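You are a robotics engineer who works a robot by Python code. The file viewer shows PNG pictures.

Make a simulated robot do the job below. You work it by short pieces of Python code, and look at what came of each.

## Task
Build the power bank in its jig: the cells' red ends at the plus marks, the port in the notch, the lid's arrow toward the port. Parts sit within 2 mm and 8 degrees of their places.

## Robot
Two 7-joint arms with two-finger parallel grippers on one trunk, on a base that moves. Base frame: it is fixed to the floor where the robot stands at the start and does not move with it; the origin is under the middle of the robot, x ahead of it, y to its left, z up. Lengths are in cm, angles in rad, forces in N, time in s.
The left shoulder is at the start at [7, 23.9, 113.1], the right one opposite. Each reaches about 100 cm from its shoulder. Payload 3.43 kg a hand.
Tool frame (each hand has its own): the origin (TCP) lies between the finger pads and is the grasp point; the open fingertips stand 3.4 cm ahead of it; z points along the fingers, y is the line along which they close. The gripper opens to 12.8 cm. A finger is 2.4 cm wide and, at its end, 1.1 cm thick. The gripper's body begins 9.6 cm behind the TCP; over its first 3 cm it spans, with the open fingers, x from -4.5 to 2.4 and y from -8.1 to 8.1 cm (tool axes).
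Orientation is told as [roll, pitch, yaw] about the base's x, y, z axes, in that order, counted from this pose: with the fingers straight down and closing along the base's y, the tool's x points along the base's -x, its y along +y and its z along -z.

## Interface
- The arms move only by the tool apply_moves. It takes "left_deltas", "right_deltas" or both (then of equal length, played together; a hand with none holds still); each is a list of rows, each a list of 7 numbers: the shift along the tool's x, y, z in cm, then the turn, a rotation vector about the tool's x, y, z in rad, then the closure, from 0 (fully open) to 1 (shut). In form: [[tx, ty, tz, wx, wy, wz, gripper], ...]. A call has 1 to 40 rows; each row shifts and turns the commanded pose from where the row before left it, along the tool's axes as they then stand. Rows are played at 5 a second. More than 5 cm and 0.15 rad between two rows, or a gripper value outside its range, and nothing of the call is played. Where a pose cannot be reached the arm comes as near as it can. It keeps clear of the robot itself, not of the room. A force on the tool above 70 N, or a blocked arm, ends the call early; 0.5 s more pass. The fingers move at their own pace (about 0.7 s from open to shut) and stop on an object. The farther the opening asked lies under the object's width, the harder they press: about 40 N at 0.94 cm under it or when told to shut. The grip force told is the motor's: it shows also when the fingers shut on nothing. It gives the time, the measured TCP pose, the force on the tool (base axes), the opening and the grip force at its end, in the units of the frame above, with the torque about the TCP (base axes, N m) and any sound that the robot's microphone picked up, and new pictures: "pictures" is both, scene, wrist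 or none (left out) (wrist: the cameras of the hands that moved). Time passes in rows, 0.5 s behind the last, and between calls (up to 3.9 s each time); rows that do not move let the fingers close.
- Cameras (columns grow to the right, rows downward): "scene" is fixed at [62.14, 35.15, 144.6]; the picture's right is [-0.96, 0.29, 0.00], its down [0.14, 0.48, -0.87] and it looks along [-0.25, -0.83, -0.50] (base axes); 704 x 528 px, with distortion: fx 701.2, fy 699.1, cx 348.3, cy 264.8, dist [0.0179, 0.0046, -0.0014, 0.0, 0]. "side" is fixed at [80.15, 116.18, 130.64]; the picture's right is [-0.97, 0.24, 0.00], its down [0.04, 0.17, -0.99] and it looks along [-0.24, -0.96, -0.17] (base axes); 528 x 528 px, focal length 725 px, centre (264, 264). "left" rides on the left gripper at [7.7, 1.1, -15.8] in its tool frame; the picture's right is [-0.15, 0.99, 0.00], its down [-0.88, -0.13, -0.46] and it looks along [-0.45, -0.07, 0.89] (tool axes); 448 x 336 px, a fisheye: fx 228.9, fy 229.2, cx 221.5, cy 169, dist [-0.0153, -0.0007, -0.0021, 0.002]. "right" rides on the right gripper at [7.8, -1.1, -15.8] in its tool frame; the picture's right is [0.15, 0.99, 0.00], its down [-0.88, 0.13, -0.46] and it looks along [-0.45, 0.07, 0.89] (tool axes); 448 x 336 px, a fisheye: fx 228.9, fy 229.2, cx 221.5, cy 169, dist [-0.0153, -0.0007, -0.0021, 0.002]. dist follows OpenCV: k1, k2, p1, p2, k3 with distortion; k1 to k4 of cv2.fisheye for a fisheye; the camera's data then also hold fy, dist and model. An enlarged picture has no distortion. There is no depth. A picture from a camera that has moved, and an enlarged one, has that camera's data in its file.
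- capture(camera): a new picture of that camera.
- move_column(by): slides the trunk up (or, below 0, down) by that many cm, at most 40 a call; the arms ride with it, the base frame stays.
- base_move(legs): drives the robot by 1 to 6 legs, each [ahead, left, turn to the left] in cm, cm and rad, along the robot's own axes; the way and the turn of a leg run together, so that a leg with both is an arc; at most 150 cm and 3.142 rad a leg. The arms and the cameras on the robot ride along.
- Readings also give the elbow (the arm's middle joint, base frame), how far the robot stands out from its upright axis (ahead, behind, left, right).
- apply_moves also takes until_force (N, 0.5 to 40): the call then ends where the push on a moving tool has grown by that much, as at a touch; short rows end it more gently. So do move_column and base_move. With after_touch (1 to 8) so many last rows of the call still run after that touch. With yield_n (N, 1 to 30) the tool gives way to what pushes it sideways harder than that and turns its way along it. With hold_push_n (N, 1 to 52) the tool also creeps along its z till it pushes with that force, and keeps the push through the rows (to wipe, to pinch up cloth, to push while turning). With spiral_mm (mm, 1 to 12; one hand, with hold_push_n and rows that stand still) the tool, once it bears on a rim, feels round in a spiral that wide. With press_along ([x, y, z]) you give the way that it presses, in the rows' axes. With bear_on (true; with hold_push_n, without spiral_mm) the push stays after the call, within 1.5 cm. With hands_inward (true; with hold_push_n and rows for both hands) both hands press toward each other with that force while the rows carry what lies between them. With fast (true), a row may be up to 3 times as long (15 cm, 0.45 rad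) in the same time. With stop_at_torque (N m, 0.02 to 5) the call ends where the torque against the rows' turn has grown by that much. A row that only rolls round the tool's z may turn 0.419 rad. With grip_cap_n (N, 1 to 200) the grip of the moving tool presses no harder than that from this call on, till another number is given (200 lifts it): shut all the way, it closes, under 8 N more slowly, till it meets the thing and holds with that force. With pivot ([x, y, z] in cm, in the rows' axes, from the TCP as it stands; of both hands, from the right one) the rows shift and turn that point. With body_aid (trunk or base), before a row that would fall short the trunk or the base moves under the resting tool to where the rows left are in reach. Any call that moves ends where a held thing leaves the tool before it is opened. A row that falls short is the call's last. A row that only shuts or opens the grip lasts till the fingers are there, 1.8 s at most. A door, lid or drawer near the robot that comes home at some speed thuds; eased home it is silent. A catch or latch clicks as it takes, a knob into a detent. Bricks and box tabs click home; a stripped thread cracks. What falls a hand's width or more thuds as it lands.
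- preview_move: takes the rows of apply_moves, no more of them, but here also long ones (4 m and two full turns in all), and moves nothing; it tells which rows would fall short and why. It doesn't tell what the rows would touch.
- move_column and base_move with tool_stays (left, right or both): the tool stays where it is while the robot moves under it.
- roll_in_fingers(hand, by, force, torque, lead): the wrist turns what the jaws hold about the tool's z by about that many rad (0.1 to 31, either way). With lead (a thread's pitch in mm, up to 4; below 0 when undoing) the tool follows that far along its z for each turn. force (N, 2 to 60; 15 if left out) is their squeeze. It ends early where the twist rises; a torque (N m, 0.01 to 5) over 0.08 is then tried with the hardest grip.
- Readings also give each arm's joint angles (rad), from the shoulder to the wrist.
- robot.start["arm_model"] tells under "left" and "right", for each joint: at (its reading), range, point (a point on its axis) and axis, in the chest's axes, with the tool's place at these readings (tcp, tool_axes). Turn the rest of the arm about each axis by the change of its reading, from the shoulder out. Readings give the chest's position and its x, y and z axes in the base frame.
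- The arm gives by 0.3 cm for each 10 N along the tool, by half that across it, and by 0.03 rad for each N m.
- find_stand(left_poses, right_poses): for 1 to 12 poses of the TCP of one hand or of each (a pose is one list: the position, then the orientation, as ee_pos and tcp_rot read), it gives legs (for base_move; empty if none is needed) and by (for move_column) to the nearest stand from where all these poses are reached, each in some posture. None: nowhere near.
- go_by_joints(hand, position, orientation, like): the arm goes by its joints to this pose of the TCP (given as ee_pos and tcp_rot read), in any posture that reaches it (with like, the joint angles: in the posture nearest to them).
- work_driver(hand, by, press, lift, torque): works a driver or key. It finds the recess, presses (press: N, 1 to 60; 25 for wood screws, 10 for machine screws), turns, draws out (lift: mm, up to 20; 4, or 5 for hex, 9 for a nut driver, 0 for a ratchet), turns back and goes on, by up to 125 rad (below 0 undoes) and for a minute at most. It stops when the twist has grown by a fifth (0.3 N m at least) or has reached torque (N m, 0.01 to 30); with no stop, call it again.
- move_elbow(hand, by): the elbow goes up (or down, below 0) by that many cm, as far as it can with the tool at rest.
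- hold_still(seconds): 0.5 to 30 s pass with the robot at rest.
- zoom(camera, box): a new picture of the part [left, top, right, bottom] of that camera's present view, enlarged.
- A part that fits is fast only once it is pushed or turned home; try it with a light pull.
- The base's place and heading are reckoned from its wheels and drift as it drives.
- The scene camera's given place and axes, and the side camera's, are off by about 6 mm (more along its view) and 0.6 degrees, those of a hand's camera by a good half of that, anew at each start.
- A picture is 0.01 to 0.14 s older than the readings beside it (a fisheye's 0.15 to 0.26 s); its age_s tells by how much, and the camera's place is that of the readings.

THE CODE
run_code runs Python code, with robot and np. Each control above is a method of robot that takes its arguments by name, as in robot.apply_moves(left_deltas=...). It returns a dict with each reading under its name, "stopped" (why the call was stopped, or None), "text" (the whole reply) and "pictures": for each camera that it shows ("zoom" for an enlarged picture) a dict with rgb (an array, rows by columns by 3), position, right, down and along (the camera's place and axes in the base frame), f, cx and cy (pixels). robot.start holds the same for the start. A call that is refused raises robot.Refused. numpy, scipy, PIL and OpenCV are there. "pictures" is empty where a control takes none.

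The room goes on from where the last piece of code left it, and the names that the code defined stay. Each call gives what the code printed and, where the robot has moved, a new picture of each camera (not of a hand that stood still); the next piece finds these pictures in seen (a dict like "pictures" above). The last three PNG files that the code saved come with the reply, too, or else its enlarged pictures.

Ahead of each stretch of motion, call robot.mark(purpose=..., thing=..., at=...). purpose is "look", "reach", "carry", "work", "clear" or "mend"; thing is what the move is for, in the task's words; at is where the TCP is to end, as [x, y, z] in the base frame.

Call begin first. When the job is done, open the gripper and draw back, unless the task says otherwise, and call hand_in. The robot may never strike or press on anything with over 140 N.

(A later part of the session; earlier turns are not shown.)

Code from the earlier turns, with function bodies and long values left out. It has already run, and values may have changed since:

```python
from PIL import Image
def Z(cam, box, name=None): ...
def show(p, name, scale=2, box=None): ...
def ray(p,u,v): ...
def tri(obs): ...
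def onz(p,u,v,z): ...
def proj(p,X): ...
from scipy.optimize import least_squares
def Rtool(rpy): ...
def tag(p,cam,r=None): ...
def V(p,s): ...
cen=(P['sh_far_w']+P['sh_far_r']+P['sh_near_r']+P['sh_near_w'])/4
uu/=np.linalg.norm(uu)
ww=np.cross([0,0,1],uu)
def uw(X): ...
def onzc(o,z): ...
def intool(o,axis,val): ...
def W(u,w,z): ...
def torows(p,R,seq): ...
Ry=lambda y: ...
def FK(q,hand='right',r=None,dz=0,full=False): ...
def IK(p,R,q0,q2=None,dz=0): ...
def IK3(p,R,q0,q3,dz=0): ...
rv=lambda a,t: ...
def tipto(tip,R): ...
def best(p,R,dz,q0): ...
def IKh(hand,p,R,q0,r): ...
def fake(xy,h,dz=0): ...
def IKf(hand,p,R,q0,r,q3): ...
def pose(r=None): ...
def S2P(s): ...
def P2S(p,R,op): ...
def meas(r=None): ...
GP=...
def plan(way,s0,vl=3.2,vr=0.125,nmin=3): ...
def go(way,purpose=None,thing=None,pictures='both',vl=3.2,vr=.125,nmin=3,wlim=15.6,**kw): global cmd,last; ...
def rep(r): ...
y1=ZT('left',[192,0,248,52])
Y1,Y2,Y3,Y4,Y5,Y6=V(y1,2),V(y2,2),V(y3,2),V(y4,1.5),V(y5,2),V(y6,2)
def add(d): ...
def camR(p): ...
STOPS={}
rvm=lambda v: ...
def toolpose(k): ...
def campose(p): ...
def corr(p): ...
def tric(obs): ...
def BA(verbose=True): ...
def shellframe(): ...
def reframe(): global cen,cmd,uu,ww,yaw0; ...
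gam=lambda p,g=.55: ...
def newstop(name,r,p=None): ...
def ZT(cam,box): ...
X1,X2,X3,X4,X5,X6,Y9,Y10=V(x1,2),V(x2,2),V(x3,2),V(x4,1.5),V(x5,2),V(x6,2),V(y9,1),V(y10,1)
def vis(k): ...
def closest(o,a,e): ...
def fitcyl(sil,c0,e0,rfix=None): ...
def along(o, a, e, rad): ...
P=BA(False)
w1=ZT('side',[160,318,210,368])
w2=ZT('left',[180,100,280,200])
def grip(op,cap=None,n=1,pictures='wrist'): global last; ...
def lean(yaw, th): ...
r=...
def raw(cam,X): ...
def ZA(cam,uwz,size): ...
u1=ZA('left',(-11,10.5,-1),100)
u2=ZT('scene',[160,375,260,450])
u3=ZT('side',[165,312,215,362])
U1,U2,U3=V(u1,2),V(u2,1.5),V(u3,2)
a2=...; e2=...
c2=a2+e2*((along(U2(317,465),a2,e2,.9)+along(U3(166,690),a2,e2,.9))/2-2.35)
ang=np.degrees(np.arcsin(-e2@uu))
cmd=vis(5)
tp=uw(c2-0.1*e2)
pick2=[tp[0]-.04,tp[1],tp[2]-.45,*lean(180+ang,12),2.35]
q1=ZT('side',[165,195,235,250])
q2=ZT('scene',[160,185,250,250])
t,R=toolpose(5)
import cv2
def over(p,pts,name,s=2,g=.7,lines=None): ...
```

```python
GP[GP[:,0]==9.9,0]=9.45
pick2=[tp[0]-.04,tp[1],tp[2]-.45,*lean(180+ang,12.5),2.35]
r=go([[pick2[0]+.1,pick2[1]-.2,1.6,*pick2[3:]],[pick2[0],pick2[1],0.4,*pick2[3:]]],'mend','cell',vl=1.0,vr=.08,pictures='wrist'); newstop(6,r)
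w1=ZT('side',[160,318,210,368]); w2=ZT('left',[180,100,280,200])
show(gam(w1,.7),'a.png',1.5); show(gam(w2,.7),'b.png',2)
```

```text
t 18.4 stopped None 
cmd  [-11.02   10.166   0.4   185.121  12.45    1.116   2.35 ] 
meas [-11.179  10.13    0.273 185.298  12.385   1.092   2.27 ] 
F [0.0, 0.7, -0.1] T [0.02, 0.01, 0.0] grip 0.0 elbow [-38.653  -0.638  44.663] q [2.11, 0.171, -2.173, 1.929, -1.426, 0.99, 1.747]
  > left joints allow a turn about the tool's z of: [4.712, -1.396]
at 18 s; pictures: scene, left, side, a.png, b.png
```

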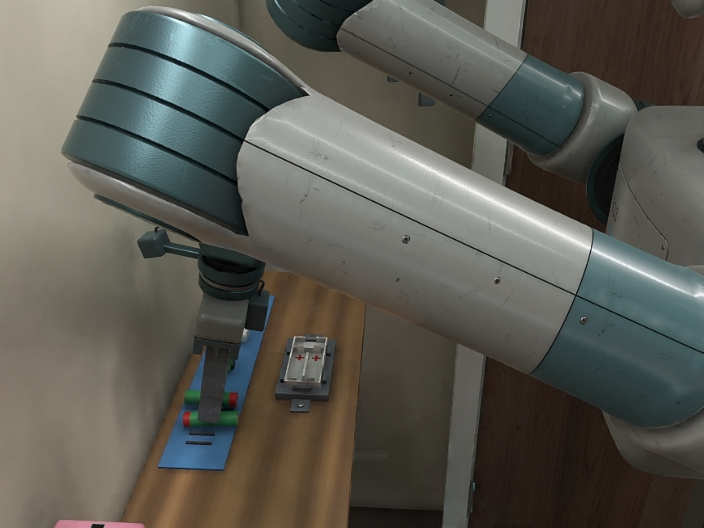

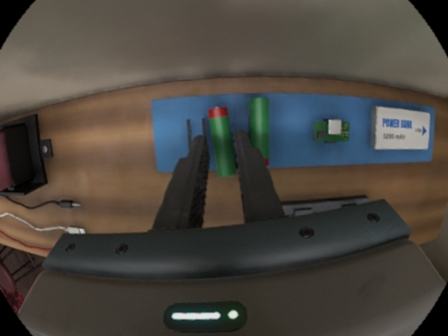

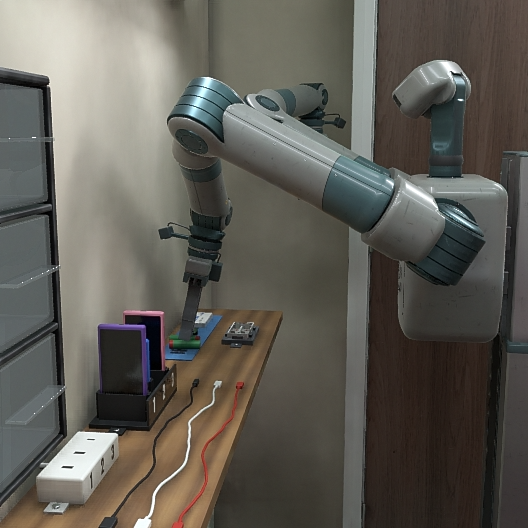

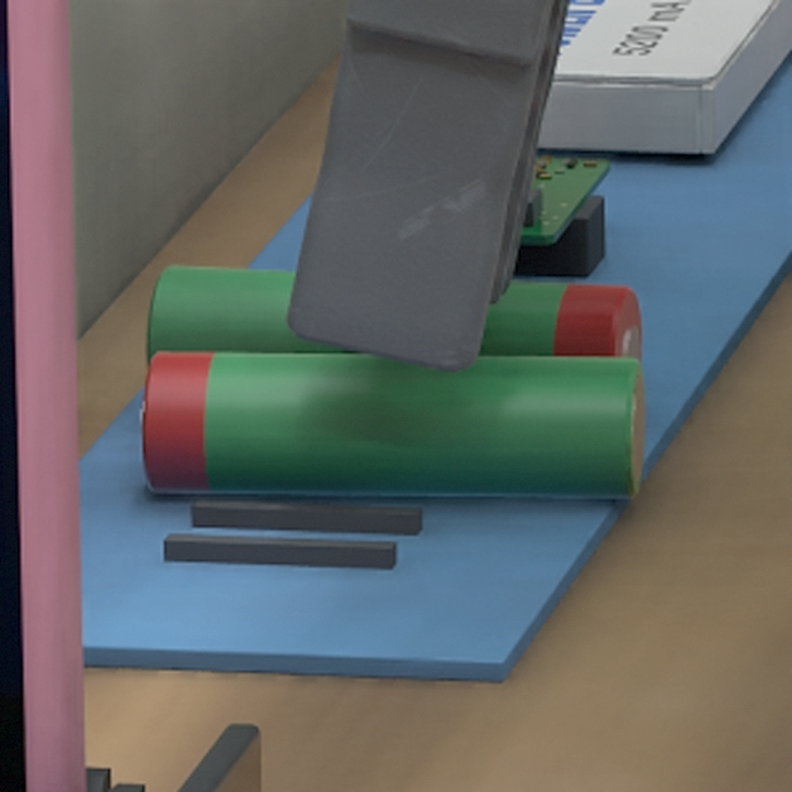

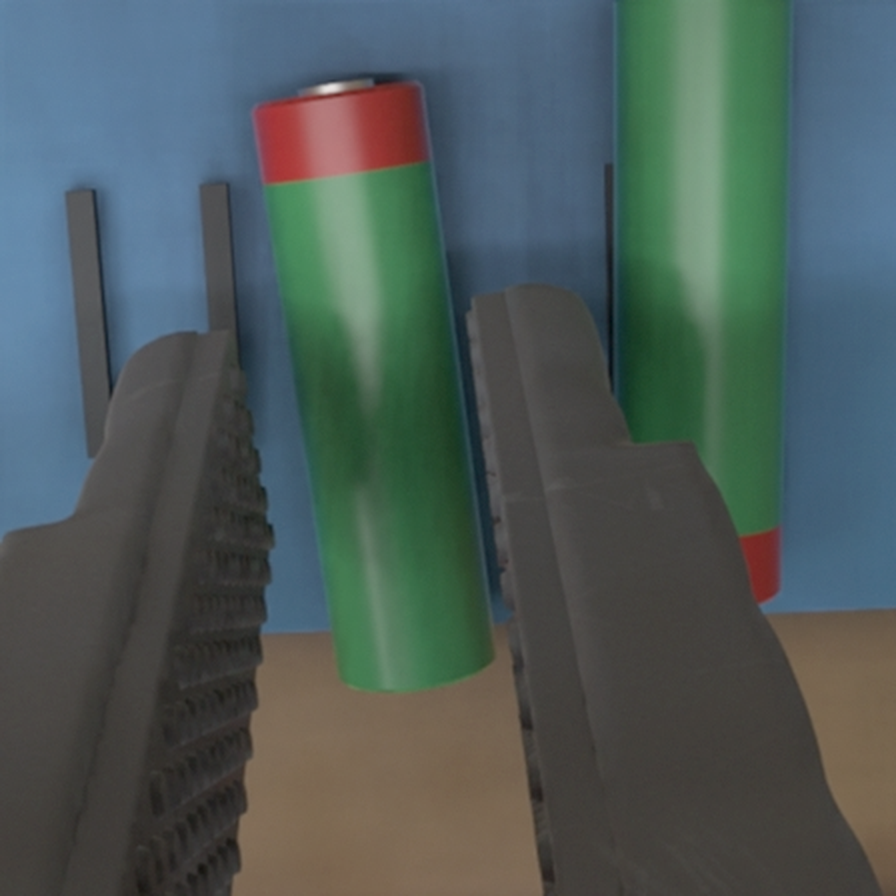

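```python
def locate(k,pts=(),tips=(),extra=None,pri=(.1,.003)):
    def res(x):
        STOPS[k]['d']=x; r=[x/np.repeat(pri,3)]; t,R=toolpose(k)
        for X,o in pts: r.append((proj(corr(o[0]),P[X] if isinstance(X,str) else X)-o[1:])/.8)
        for X,o in tips: r.append((proj(corr(o[0]),t+R@X)-o[1:])/[3,1.5])
        if extra: r.append(extra())
        return np.concatenate(r)
    s=least_squares(res,np.zeros(6),x_scale='jac'); res(s.x); print('loc res',s.fun.round(1)); print('vis',vis(k)); return vis(k)
W1,W2=V(w1,1.5),V(w2,2)
v=locate(6,[('rc1',W2(66,191)),('rb1',W2(200,185))],[([0,-2.14,3.39],W1(381,351))],lambda:np.array([closest(o,a2,e2)-.9 for o in(W2(265,185),W2(430,161),W2(337,660),W2(491,635))])/.015)
assert abs(v[0]-cmd[0])<.25
cmd[:6]=v[:6]
r=go([[pick2[0],pick2[1],-.2,*pick2[3:]],pick2],'mend','cell',vl=.4,pictures='wrist',until_force=4); newstop(7,r)
w1=ZT('side',[160,318,210,368]); w2=ZT('left',[180,100,280,200])
show(gam(w1,.7),'a.png',1.5); show(gam(w2,.7),'b.png',2)
```

```text
loc res [-0.8 -1.2  1.8  0.1 -0.2  0.5 -1.1  0.1 -1.4  0.1 -0.8 -0.1  0.4 -1.4 -0.5 -1. ]
vis [-11.049  10.135   0.533 185.358  12.38    1.104   2.27 ]
t 20.3 stopped None 
cmd  [-11.02   10.166  -1.555 185.121  12.45    1.116   2.35 ] 
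meas [-11.129  10.253  -1.667 184.718  12.4     0.91    2.27 ] 
F [0.2, 0.0, 1.1] T [0.04, 0.01, 0.05] grip 0.0 elbow [-38.569  -0.297  43.433] q [2.077, 0.161, -2.192, 1.929, -1.47, 0.97, 1.768]
  > left joints allow a turn about the tool's z of: [4.712, -1.396]
at 20 s; pictures: scene, left, side, a.png, b.png
```

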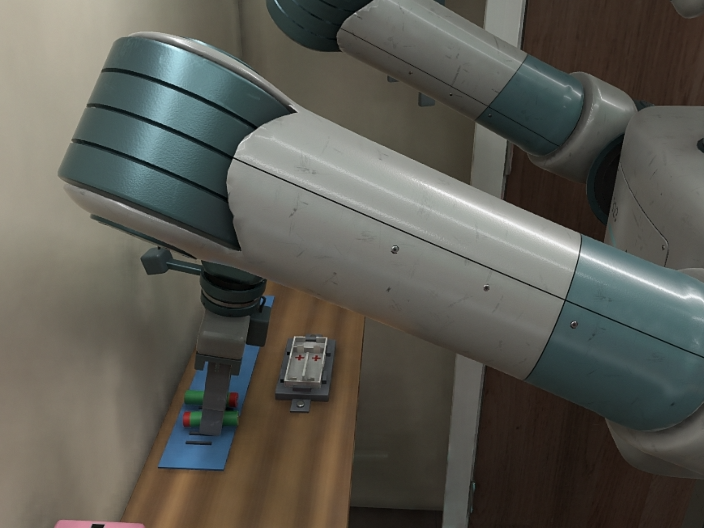

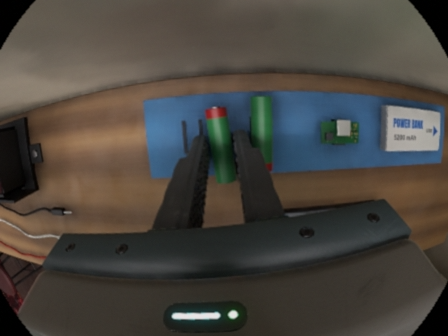

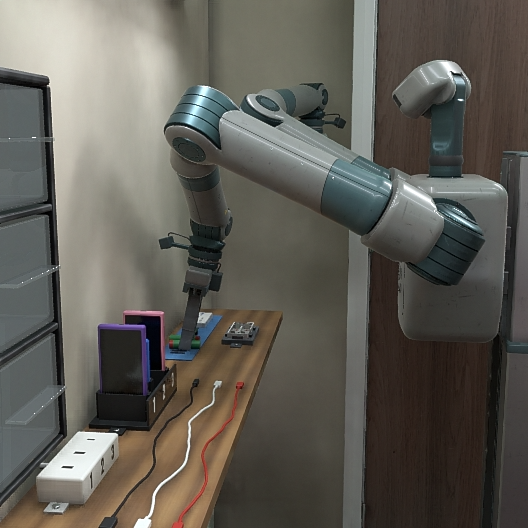

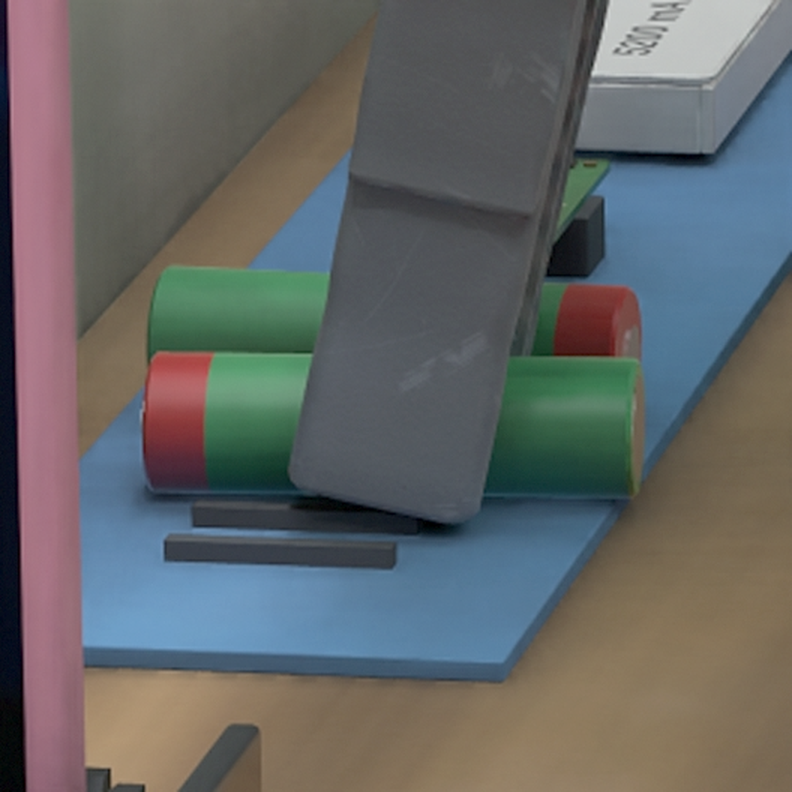

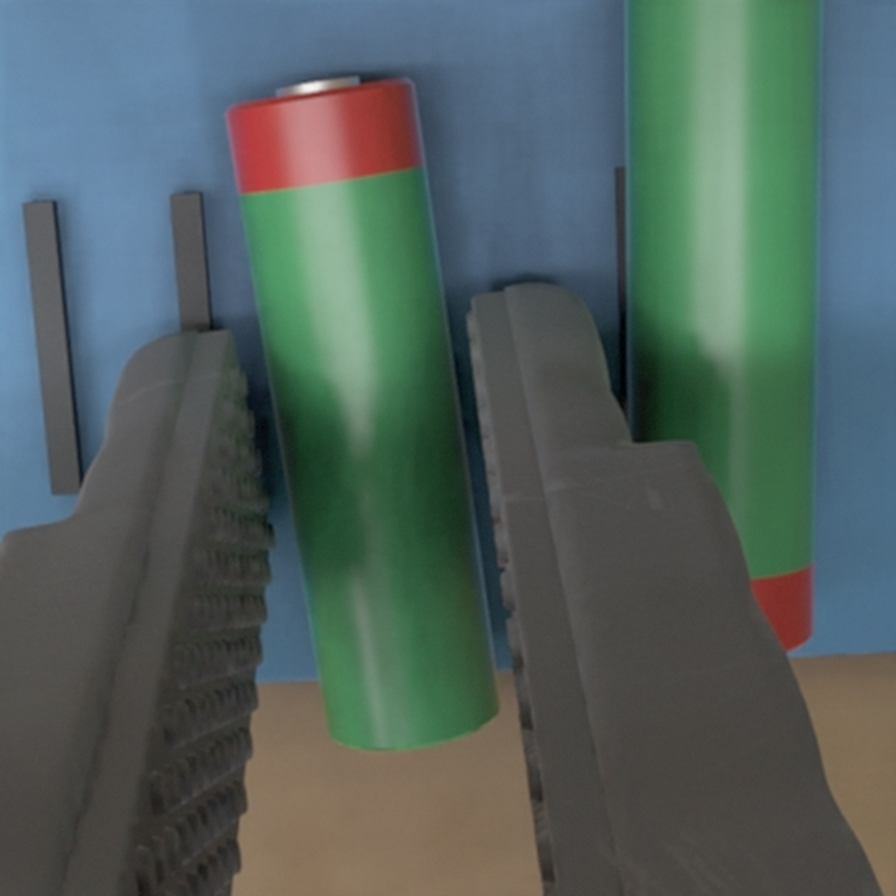

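```python
r=grip(0,15,n=1); newstop(8,r)
w3=ZT('side',[160,318,210,368]); w4=ZT('left',[180,100,280,200])
show(gam(w3,.7),'a.png',1.5); show(gam(w4,.7),'b.png',2)
```

```text
t 21.7 stopped None 
cmd  [-11.02   10.166  -1.555 185.121  12.45    1.116   0.   ] 
meas [-11.115  10.234  -1.667 184.858  12.436   1.17    1.73 ] 
F [-0.6, 0.2, 1.6] T [-0.03, -0.02, -0.04] grip 12.2 elbow [-38.344  -0.041  43.733] q [2.077, 0.159, -2.192, 1.927, -1.468, 0.974, 1.768]
  > left joints allow a turn about the tool's z of: [4.712, -1.396]
at 22 s; pictures: scene, left, side, a.png, b.png
```

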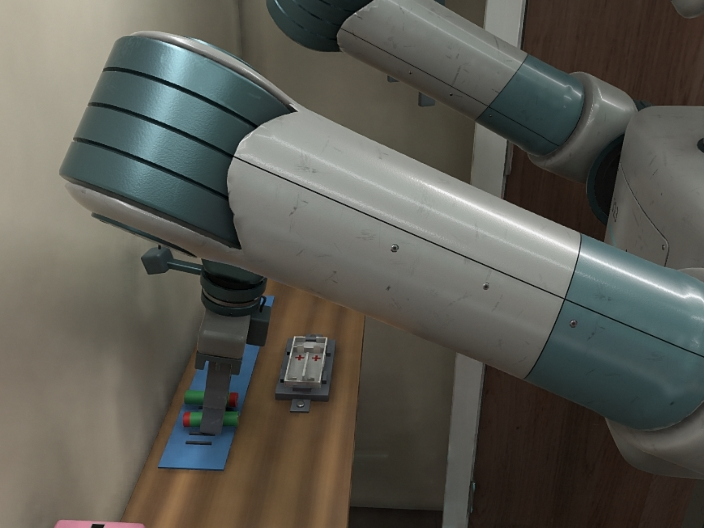

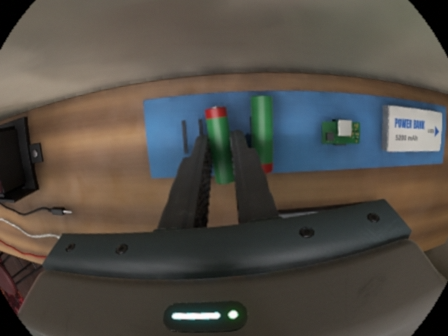

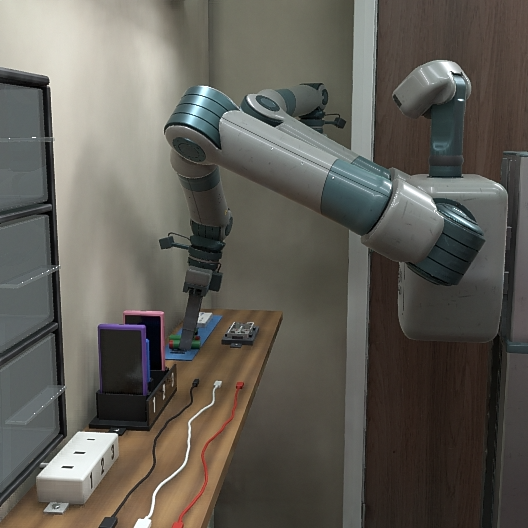

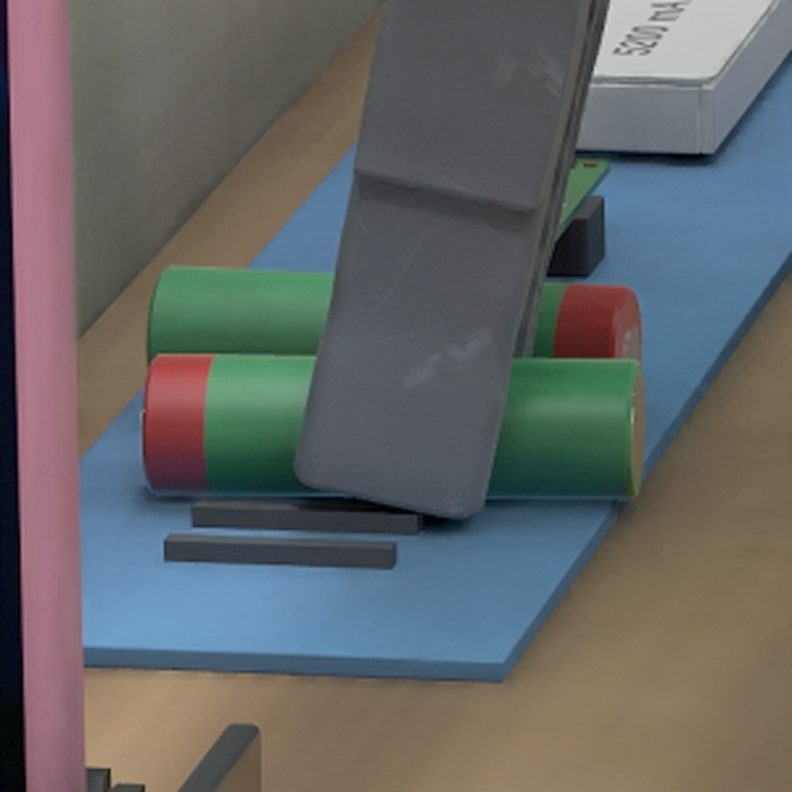

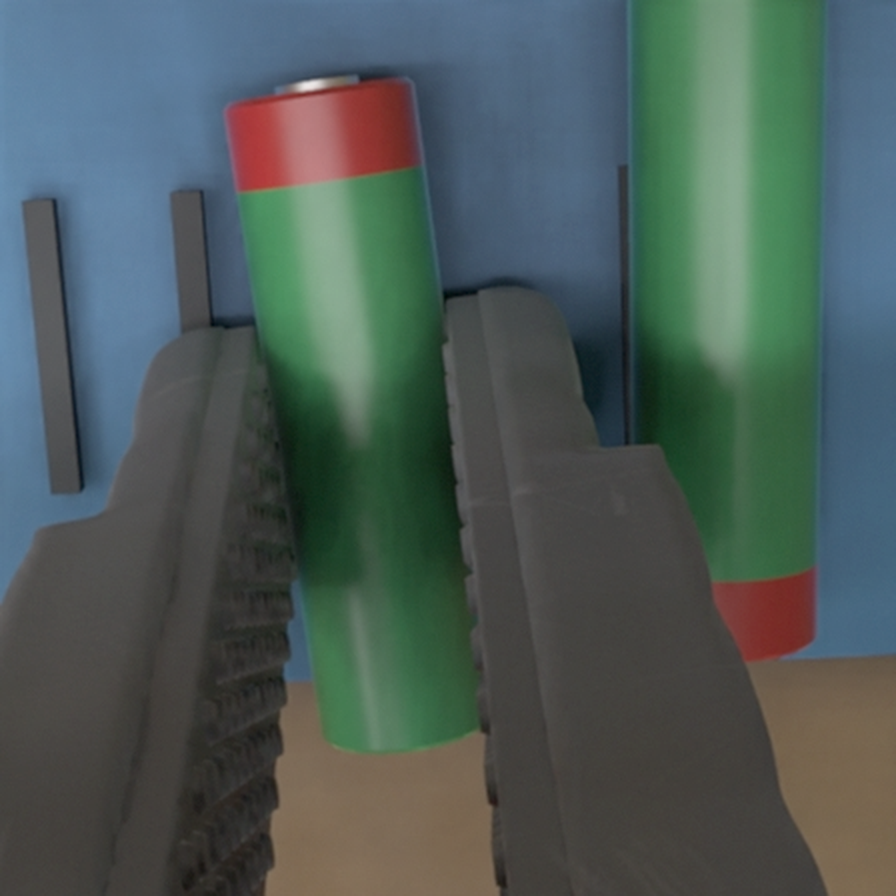

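```python
r=go([[pick2[0],pick2[1]-.1,0.3,*pick2[3:6],0]],'carry','cell',vl=.45,pictures='wrist',grip_cap_n=25); newstop(9,r)
w5=ZT('side',[160,318,210,368]); w6=ZT('left',[180,100,280,200])
show(gam(w5,.7),'a.png',1.5); show(gam(w6,.7),'b.png',2)
```

```text
t 23.4 stopped None 
cmd  [-11.02   10.066   0.3   185.121  12.45    1.116   0.   ] 
meas [-11.123   9.952   0.121 184.903  12.274   1.053   1.69 ] 
F [0.5, 0.3, -1.1] T [0.0, -0.04, 0.0] grip 23.0 elbow [-38.619  -0.957  44.863] q [2.112, 0.166, -2.182, 1.932, -1.426, 0.979, 1.744]
  > left joints allow a turn about the tool's z of: [4.712, -1.396]
at 23 s; pictures: scene, left, side, a.png, b.png
```

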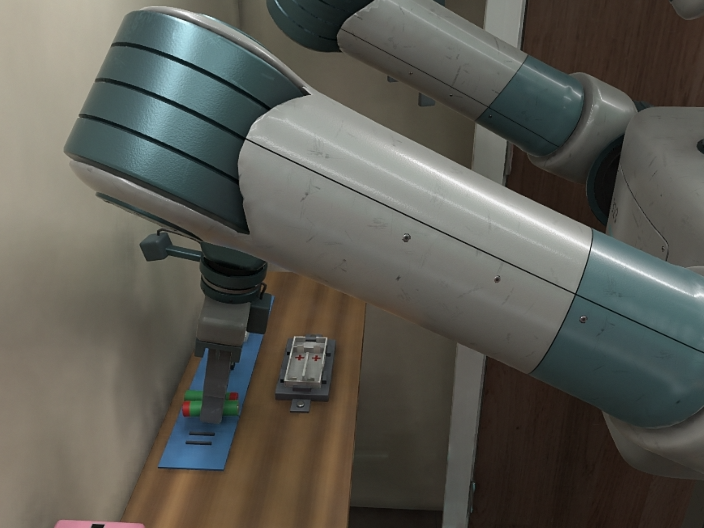

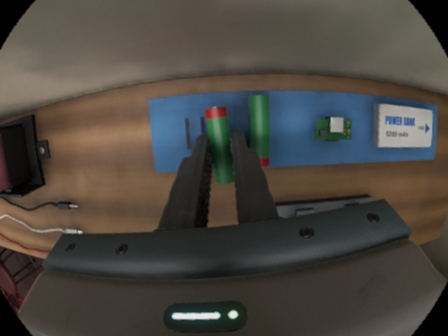

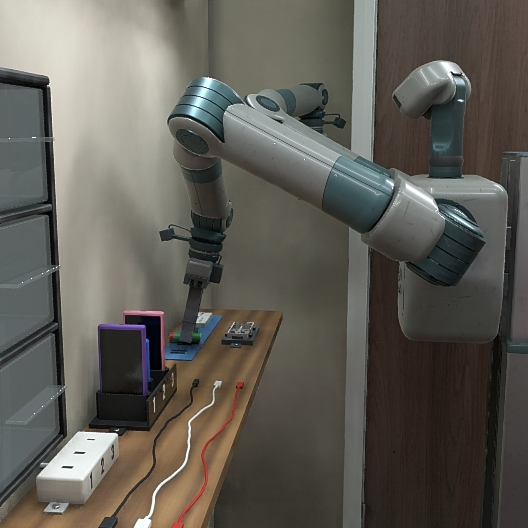

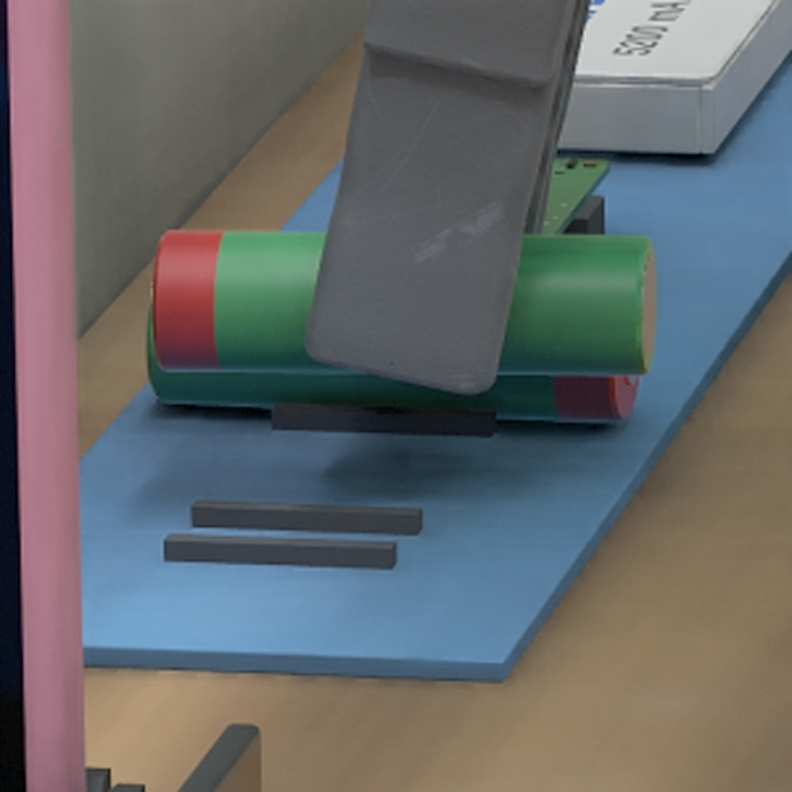

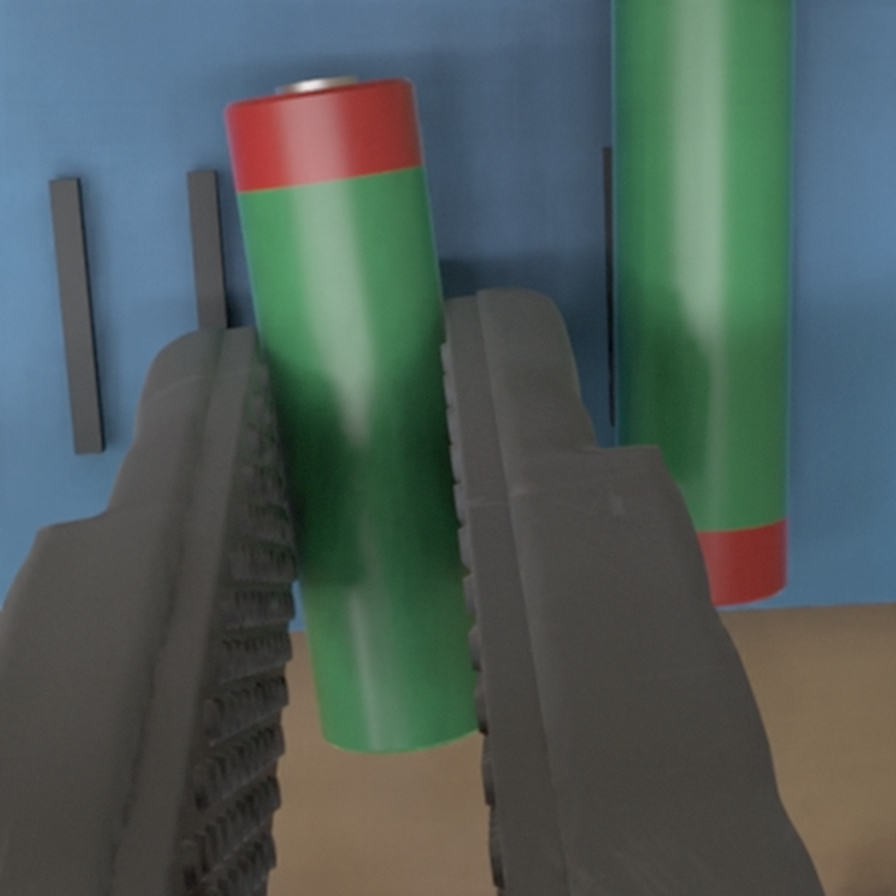

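```python
r=go([[-10.3,9.0,1.9,*lean(178,12.5),0],[-6,4.8,2.5,*lean(136,12.5),0],[-1.5,1.25,2.0,*lean(93,12.5),0],[-1.25,1.1,1.3,*lean(90,12.5),0]],'carry','cell',vl=1.3,vr=.11); newstop(10,r)
v1=ZA('left',(-0.3,0.3,0.3),125); v2=ZA('scene',(-1,0.5,0.8),66); v3=ZA('side',(-1,.5,1),48)
show(gam(v1,.7),'a.png',2); show(gam(v2,.7),'b.png',1.5); show(gam(v3,.7),'c.png',2)
```

```text
t 27.4 stopped None 
cmd  [ -1.25   1.1    1.3   90.     0.   -12.5    0.  ] 
meas [ -1.33    1.03    1.096  89.779  -0.162 -12.719   1.69 ] 
F [0.0, 0.0, 0.3] T [0.01, 0.01, 0.01] grip 22.8 elbow [-39.058   1.485  39.223] q [1.941, 0.187, -1.913, 1.957, -1.351, 0.977, 0.143]
  > left joints allow a turn about the tool's z of: [3.142, -3.84]
at 27 s; pictures: scene, left, side, a.png, b.png, c.png
```

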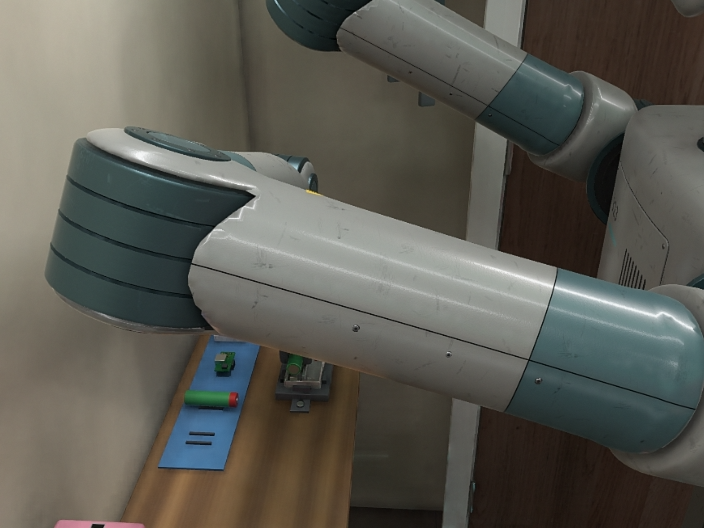

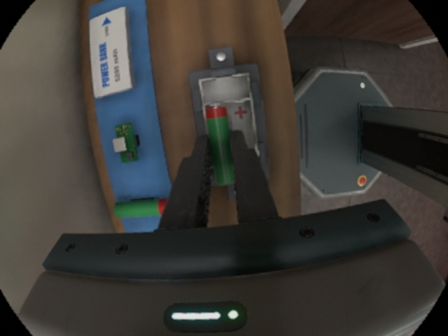

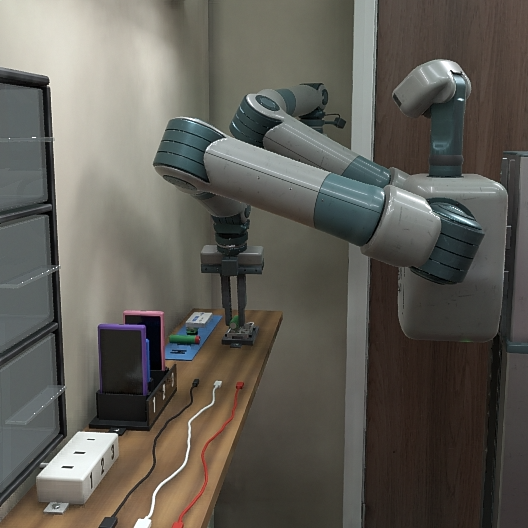

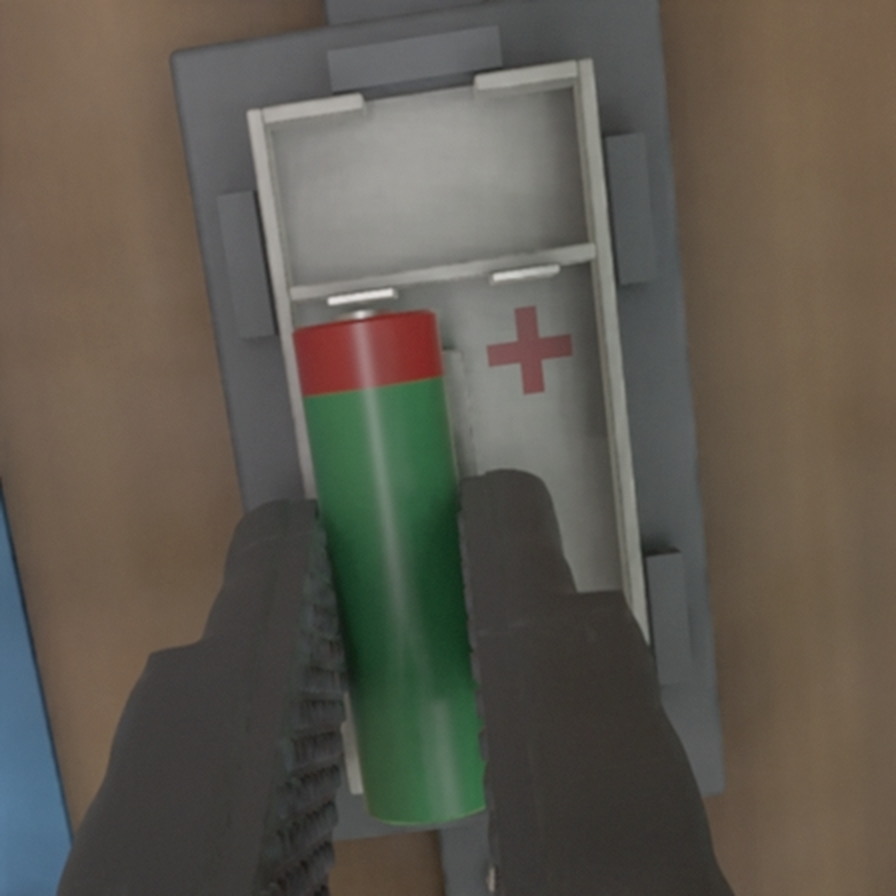

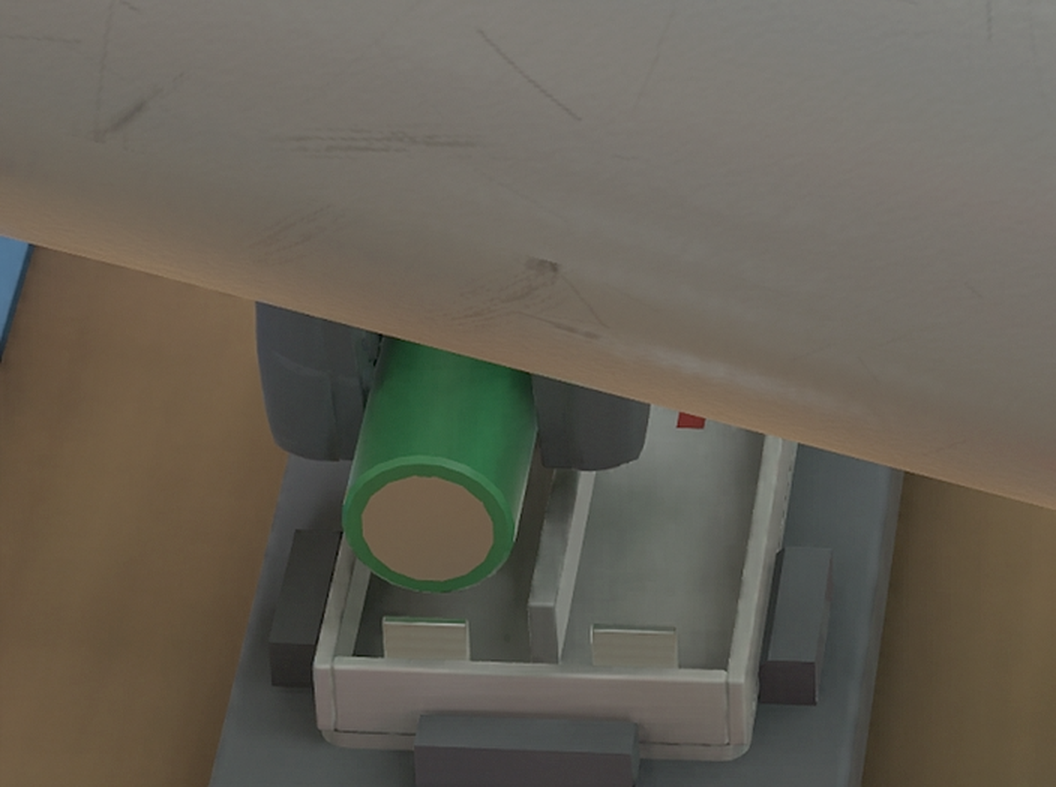

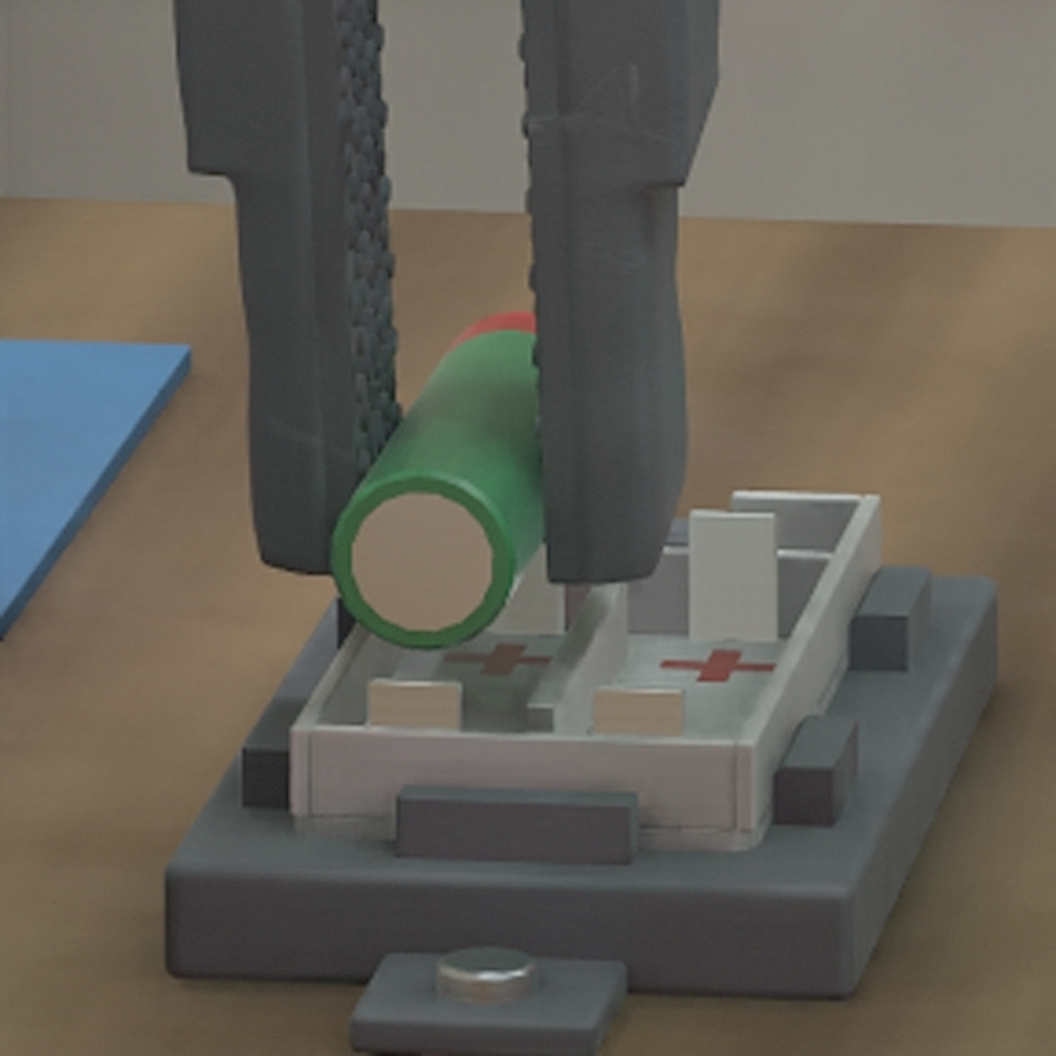

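```python
V1,V2,V3=V(v1,2),V(v2,1.5),V(v3,2)
v=locate(10,[('sh_far_w',V1(247,110)),('sh_far_r',V1(593,58)),('notch_w',V1(363,93)),('notch_r',V1(474,76)),('plus_r',V1(530,350.5)),('pw_top_w',V1(327,300)),('pw_top_r',V1(397,291)),('pr_top_w',V1(492,277)),('pr_top_r',V1(560,268)),('sh_near_w',V1(350,795))],[([-1.17,.92,3.36],V3(549,582))])
m,e=tric([V2(428,528),V3(422,562)]); print('minus face',uw(m),e)
print('plate check',uw(tric([V2(425.5,619),V3(415,681)])[0]),uw((P['mw_top_w']+P['mw_top_r'])/2))
a,e,_=fitcyl([V1(302,396),V1(442,376),V1(366,805),V1(456,470),V2(384,340),V2(352,475),V2(533,440),V2(517,520),V3(440,362),V3(350,500),V3(530,560)],W(-1.2,1.1,1.6),uu,.9)
print(uw(a),'yaw',np.degrees(e@ww),'pitch',np.degrees(e[2]))
for nm,s in[('band',along(V1(372,387),a,e,.9)-2.35),('minus',along(V1(428,823),a,e,.83)+3.25),('m2',along(V2(428,528),a,e,0)+3.25)]: print(nm,uw(a+s*e))
Vb=V(y1,2)
for n,o in [('plate',Y1(311,522)),('plate',Y1(531,483)),('plate',Y2(351,501)),('plate',Y2(590,462)),('pl',V1(362,302))]: print(n,uw(onzc(o,cen[2]+.475)))
for n,o in [('platebot',Y1(318,547)),('platebot',Y1(530,506)),('platebot',Y2(354,488)),('platebot',Y2(582,451))]: print(n,uw(onzc(o,cen[2]-.885)))
```

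```text
loc res [ 0.6  0.4  0.8 -0.4  0.   2.6 -0.2 -0.3 -0.6 -0.8 -1.3 -0.2  0.2 -0.8 -0.  -0.   0.5  0.2 -1.7  0.7  0.9  0.1  0.5  0.1  1.4  1.3 -0.6 -0.8]
vis [ -1.394   1.041   1.189  90.203  -0.024 -12.725   1.69 ]
minus face [-4.461  1.04   1.623] [0.0, 0.0]
plate check [-4.493  1.124  0.423] [-4.543  1.106  0.458]
cyl res [ 0.006 -0.008  0.009  0.009 -0.015  0.003  0.005  0.     0.005  0.01   0.012]
[-1.2    1.043  1.646] yaw 0.34895843689092376 pitch -0.7644161816458056
band [-1.275  1.043  1.647]
minus [-1.274  1.043  1.647]
m2 [-1.29   1.042  1.647]
plate [2.185 1.114 0.475]
plate [ 2.17  -1.103  0.475]
plate [-4.486  1.094  0.475]
plate [-4.489 -1.116  0.475]
pl [2.151 1.103 0.475]
platebot [ 2.17   1.124 -0.885]
platebot [ 2.185 -1.123 -0.885]
platebot [-4.473  1.09  -0.885]
platebot [-4.478 -1.111 -0.885]
at 27 s; pictures: none, as the robot has not moved
```

```python
cmd[:6]=v[:6]
tgt=cmd+[.12,.055,0,-.3,0,0,0]
def at(s,z=None,op=None):
    s=np.array(s,float)
    if z is not None: s[2]=z
    if op is not None: s[6]=op
    return s
r=go([at(tgt,1.1),at(tgt,.9),at(tgt,.28)],'carry','cell',vl=.16,until_force=3); newstop(11,r)
v1=ZA('left',(-0.3,0.3,0.3),125); v2=ZA('scene',(-1,0.5,0.8),66); v3=ZA('side',(-1,.5,1),48)
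show(gam(v1,.7),'a.png',2); show(gam(v2,.7),'b.png',1.5); show(gam(v3,.7),'c.png',2)
```

```text
t 29.4 stopped None 
cmd  [ -1.274   1.096   0.28   89.903  -0.024 -12.725   0.   ] 
meas [ -1.32    1.126   0.246  89.792  -0.046 -12.72    1.69 ] 
F [0.6, 1.0, -0.5] T [0.04, 0.0, 0.04] grip 22.8 elbow [-38.798   2.043  38.293] q [1.929, 0.182, -1.922, 1.955, -1.37, 0.969, 0.15]
  > left joints allow a turn about the tool's z of: [3.142, -3.84]
at 29 s; pictures: scene, left, side, a.png, b.png, c.png
```

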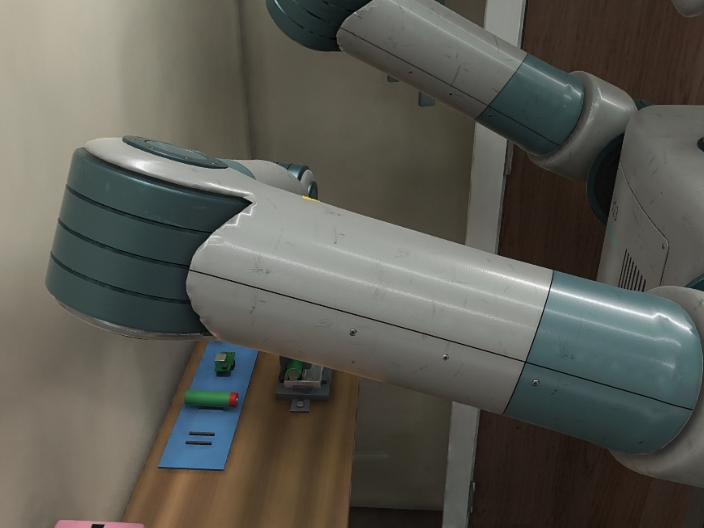

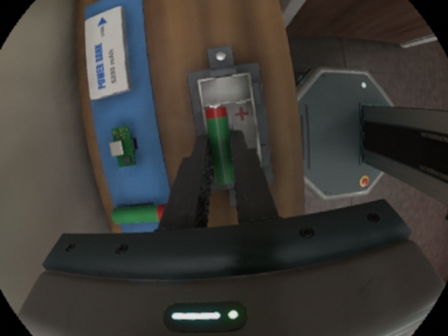

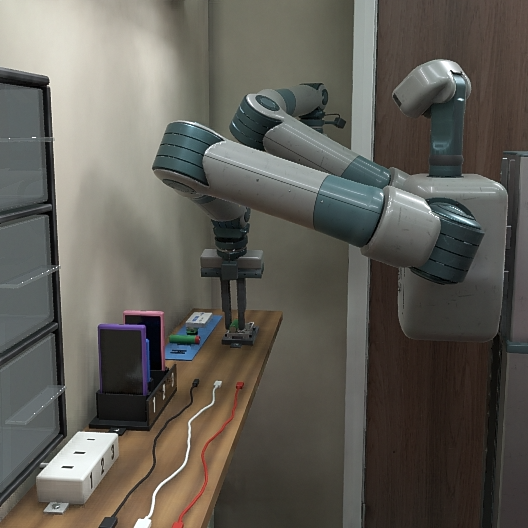

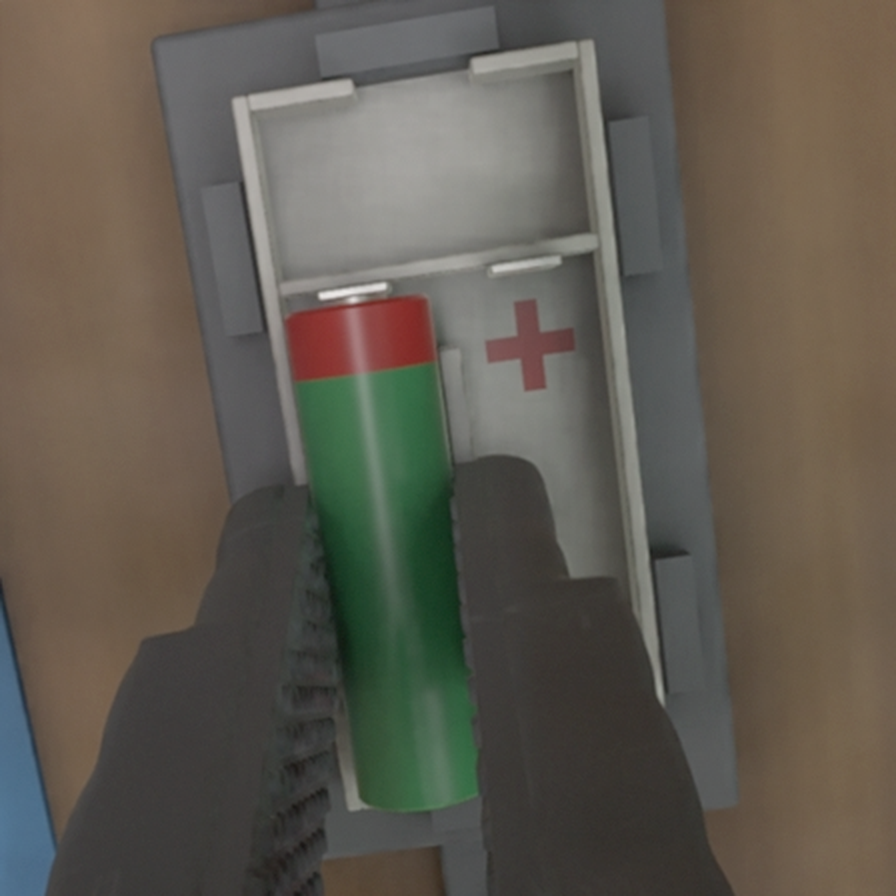

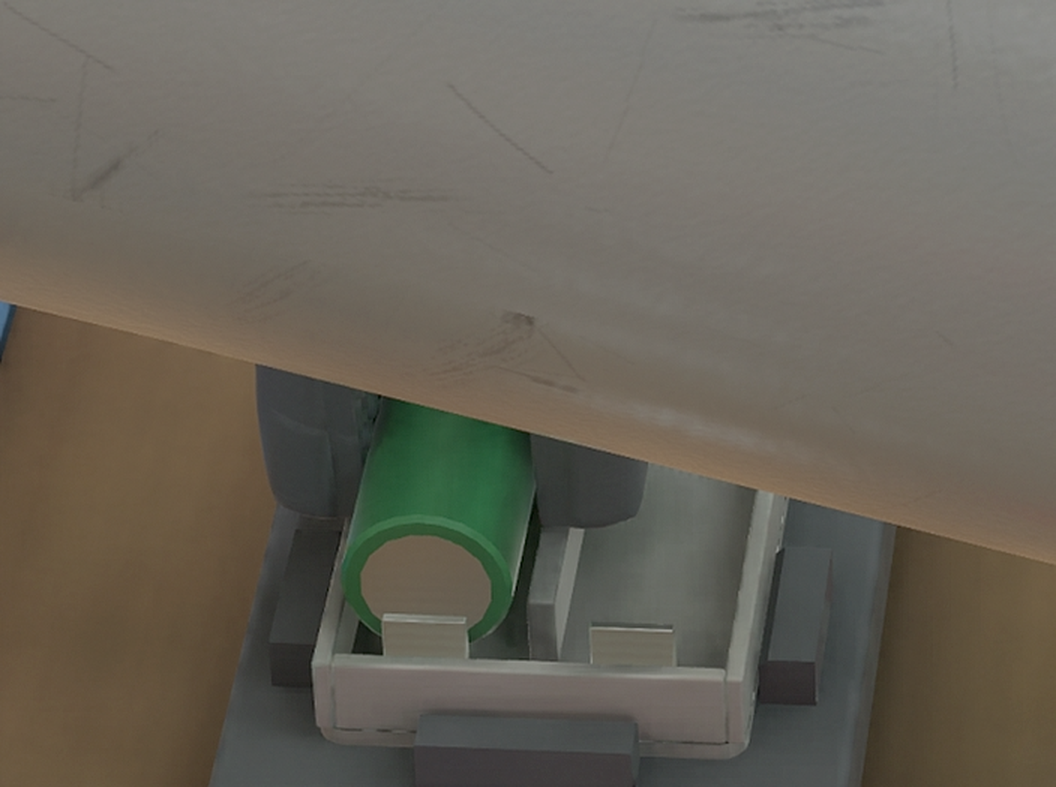

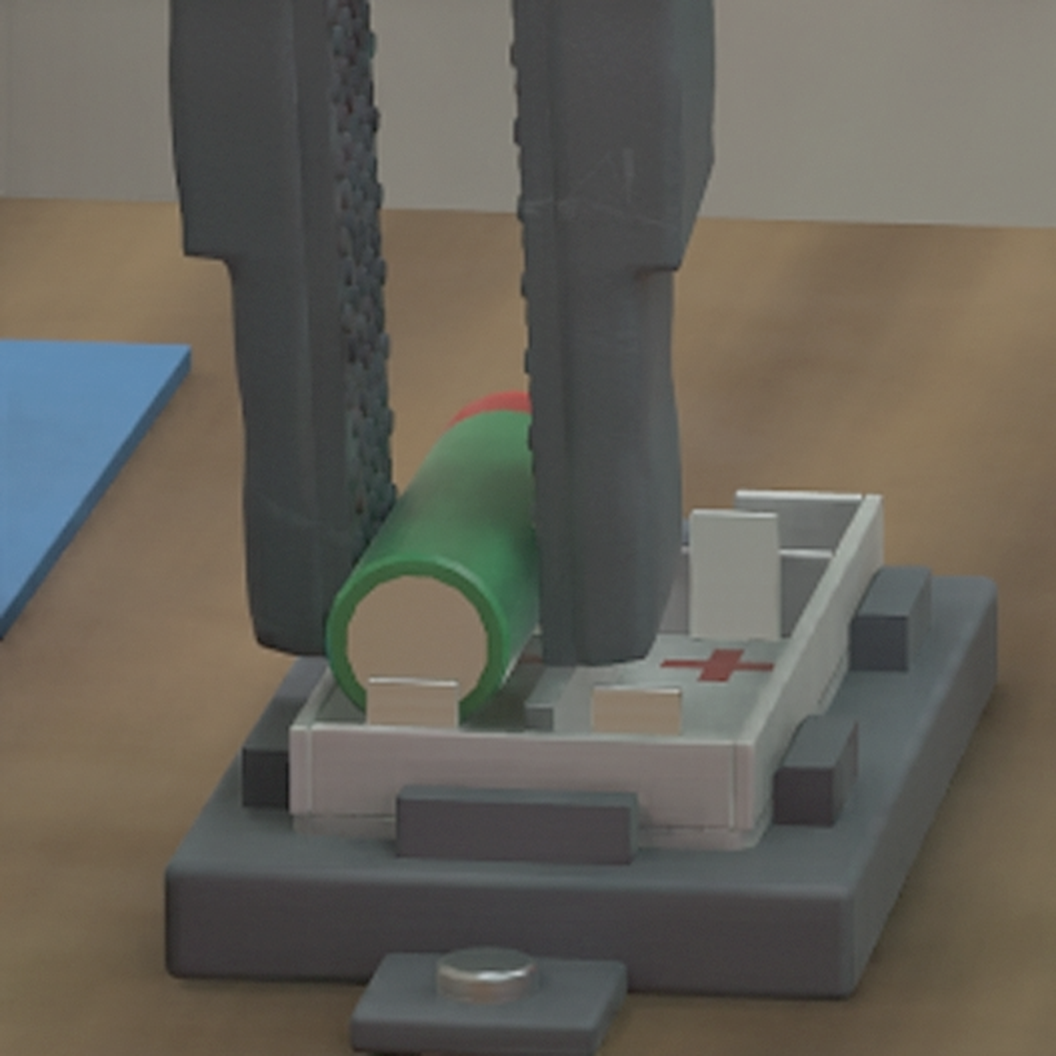

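```python
robot.mark(purpose='clear',thing='cell',at=[float(x) for x in S2P(cmd)[0]])
r=grip(2.3,pictures='both'); newstop(12,r)
v1=ZA('left',(-0.3,0.3,0.3),125); v2=ZA('scene',(-1,0.5,0.8),66); v3=ZA('side',(-1,.5,1),48)
show(gam(v1,.7),'a.png',2); show(gam(v2,.7),'b.png',1.5); show(gam(v3,.7),'c.png',2)
```

```text
t 30.1 stopped None 
cmd  [ -1.274   1.096   0.28   89.903  -0.024 -12.725   2.3  ] 
meas [ -1.346   1.112   0.275  89.779  -0.161 -12.605   2.53 ] 
F [-0.4, -0.5, -0.7] T [0.01, 0.01, 0.0] grip 0.1 elbow [-38.836   1.548  38.413] q [1.929, 0.182, -1.922, 1.953, -1.368, 0.97, 0.148]
  > left joints allow a turn about the tool's z of: [3.142, -3.84]
at 30 s; pictures: scene, left, side, a.png, b.png, c.png
```

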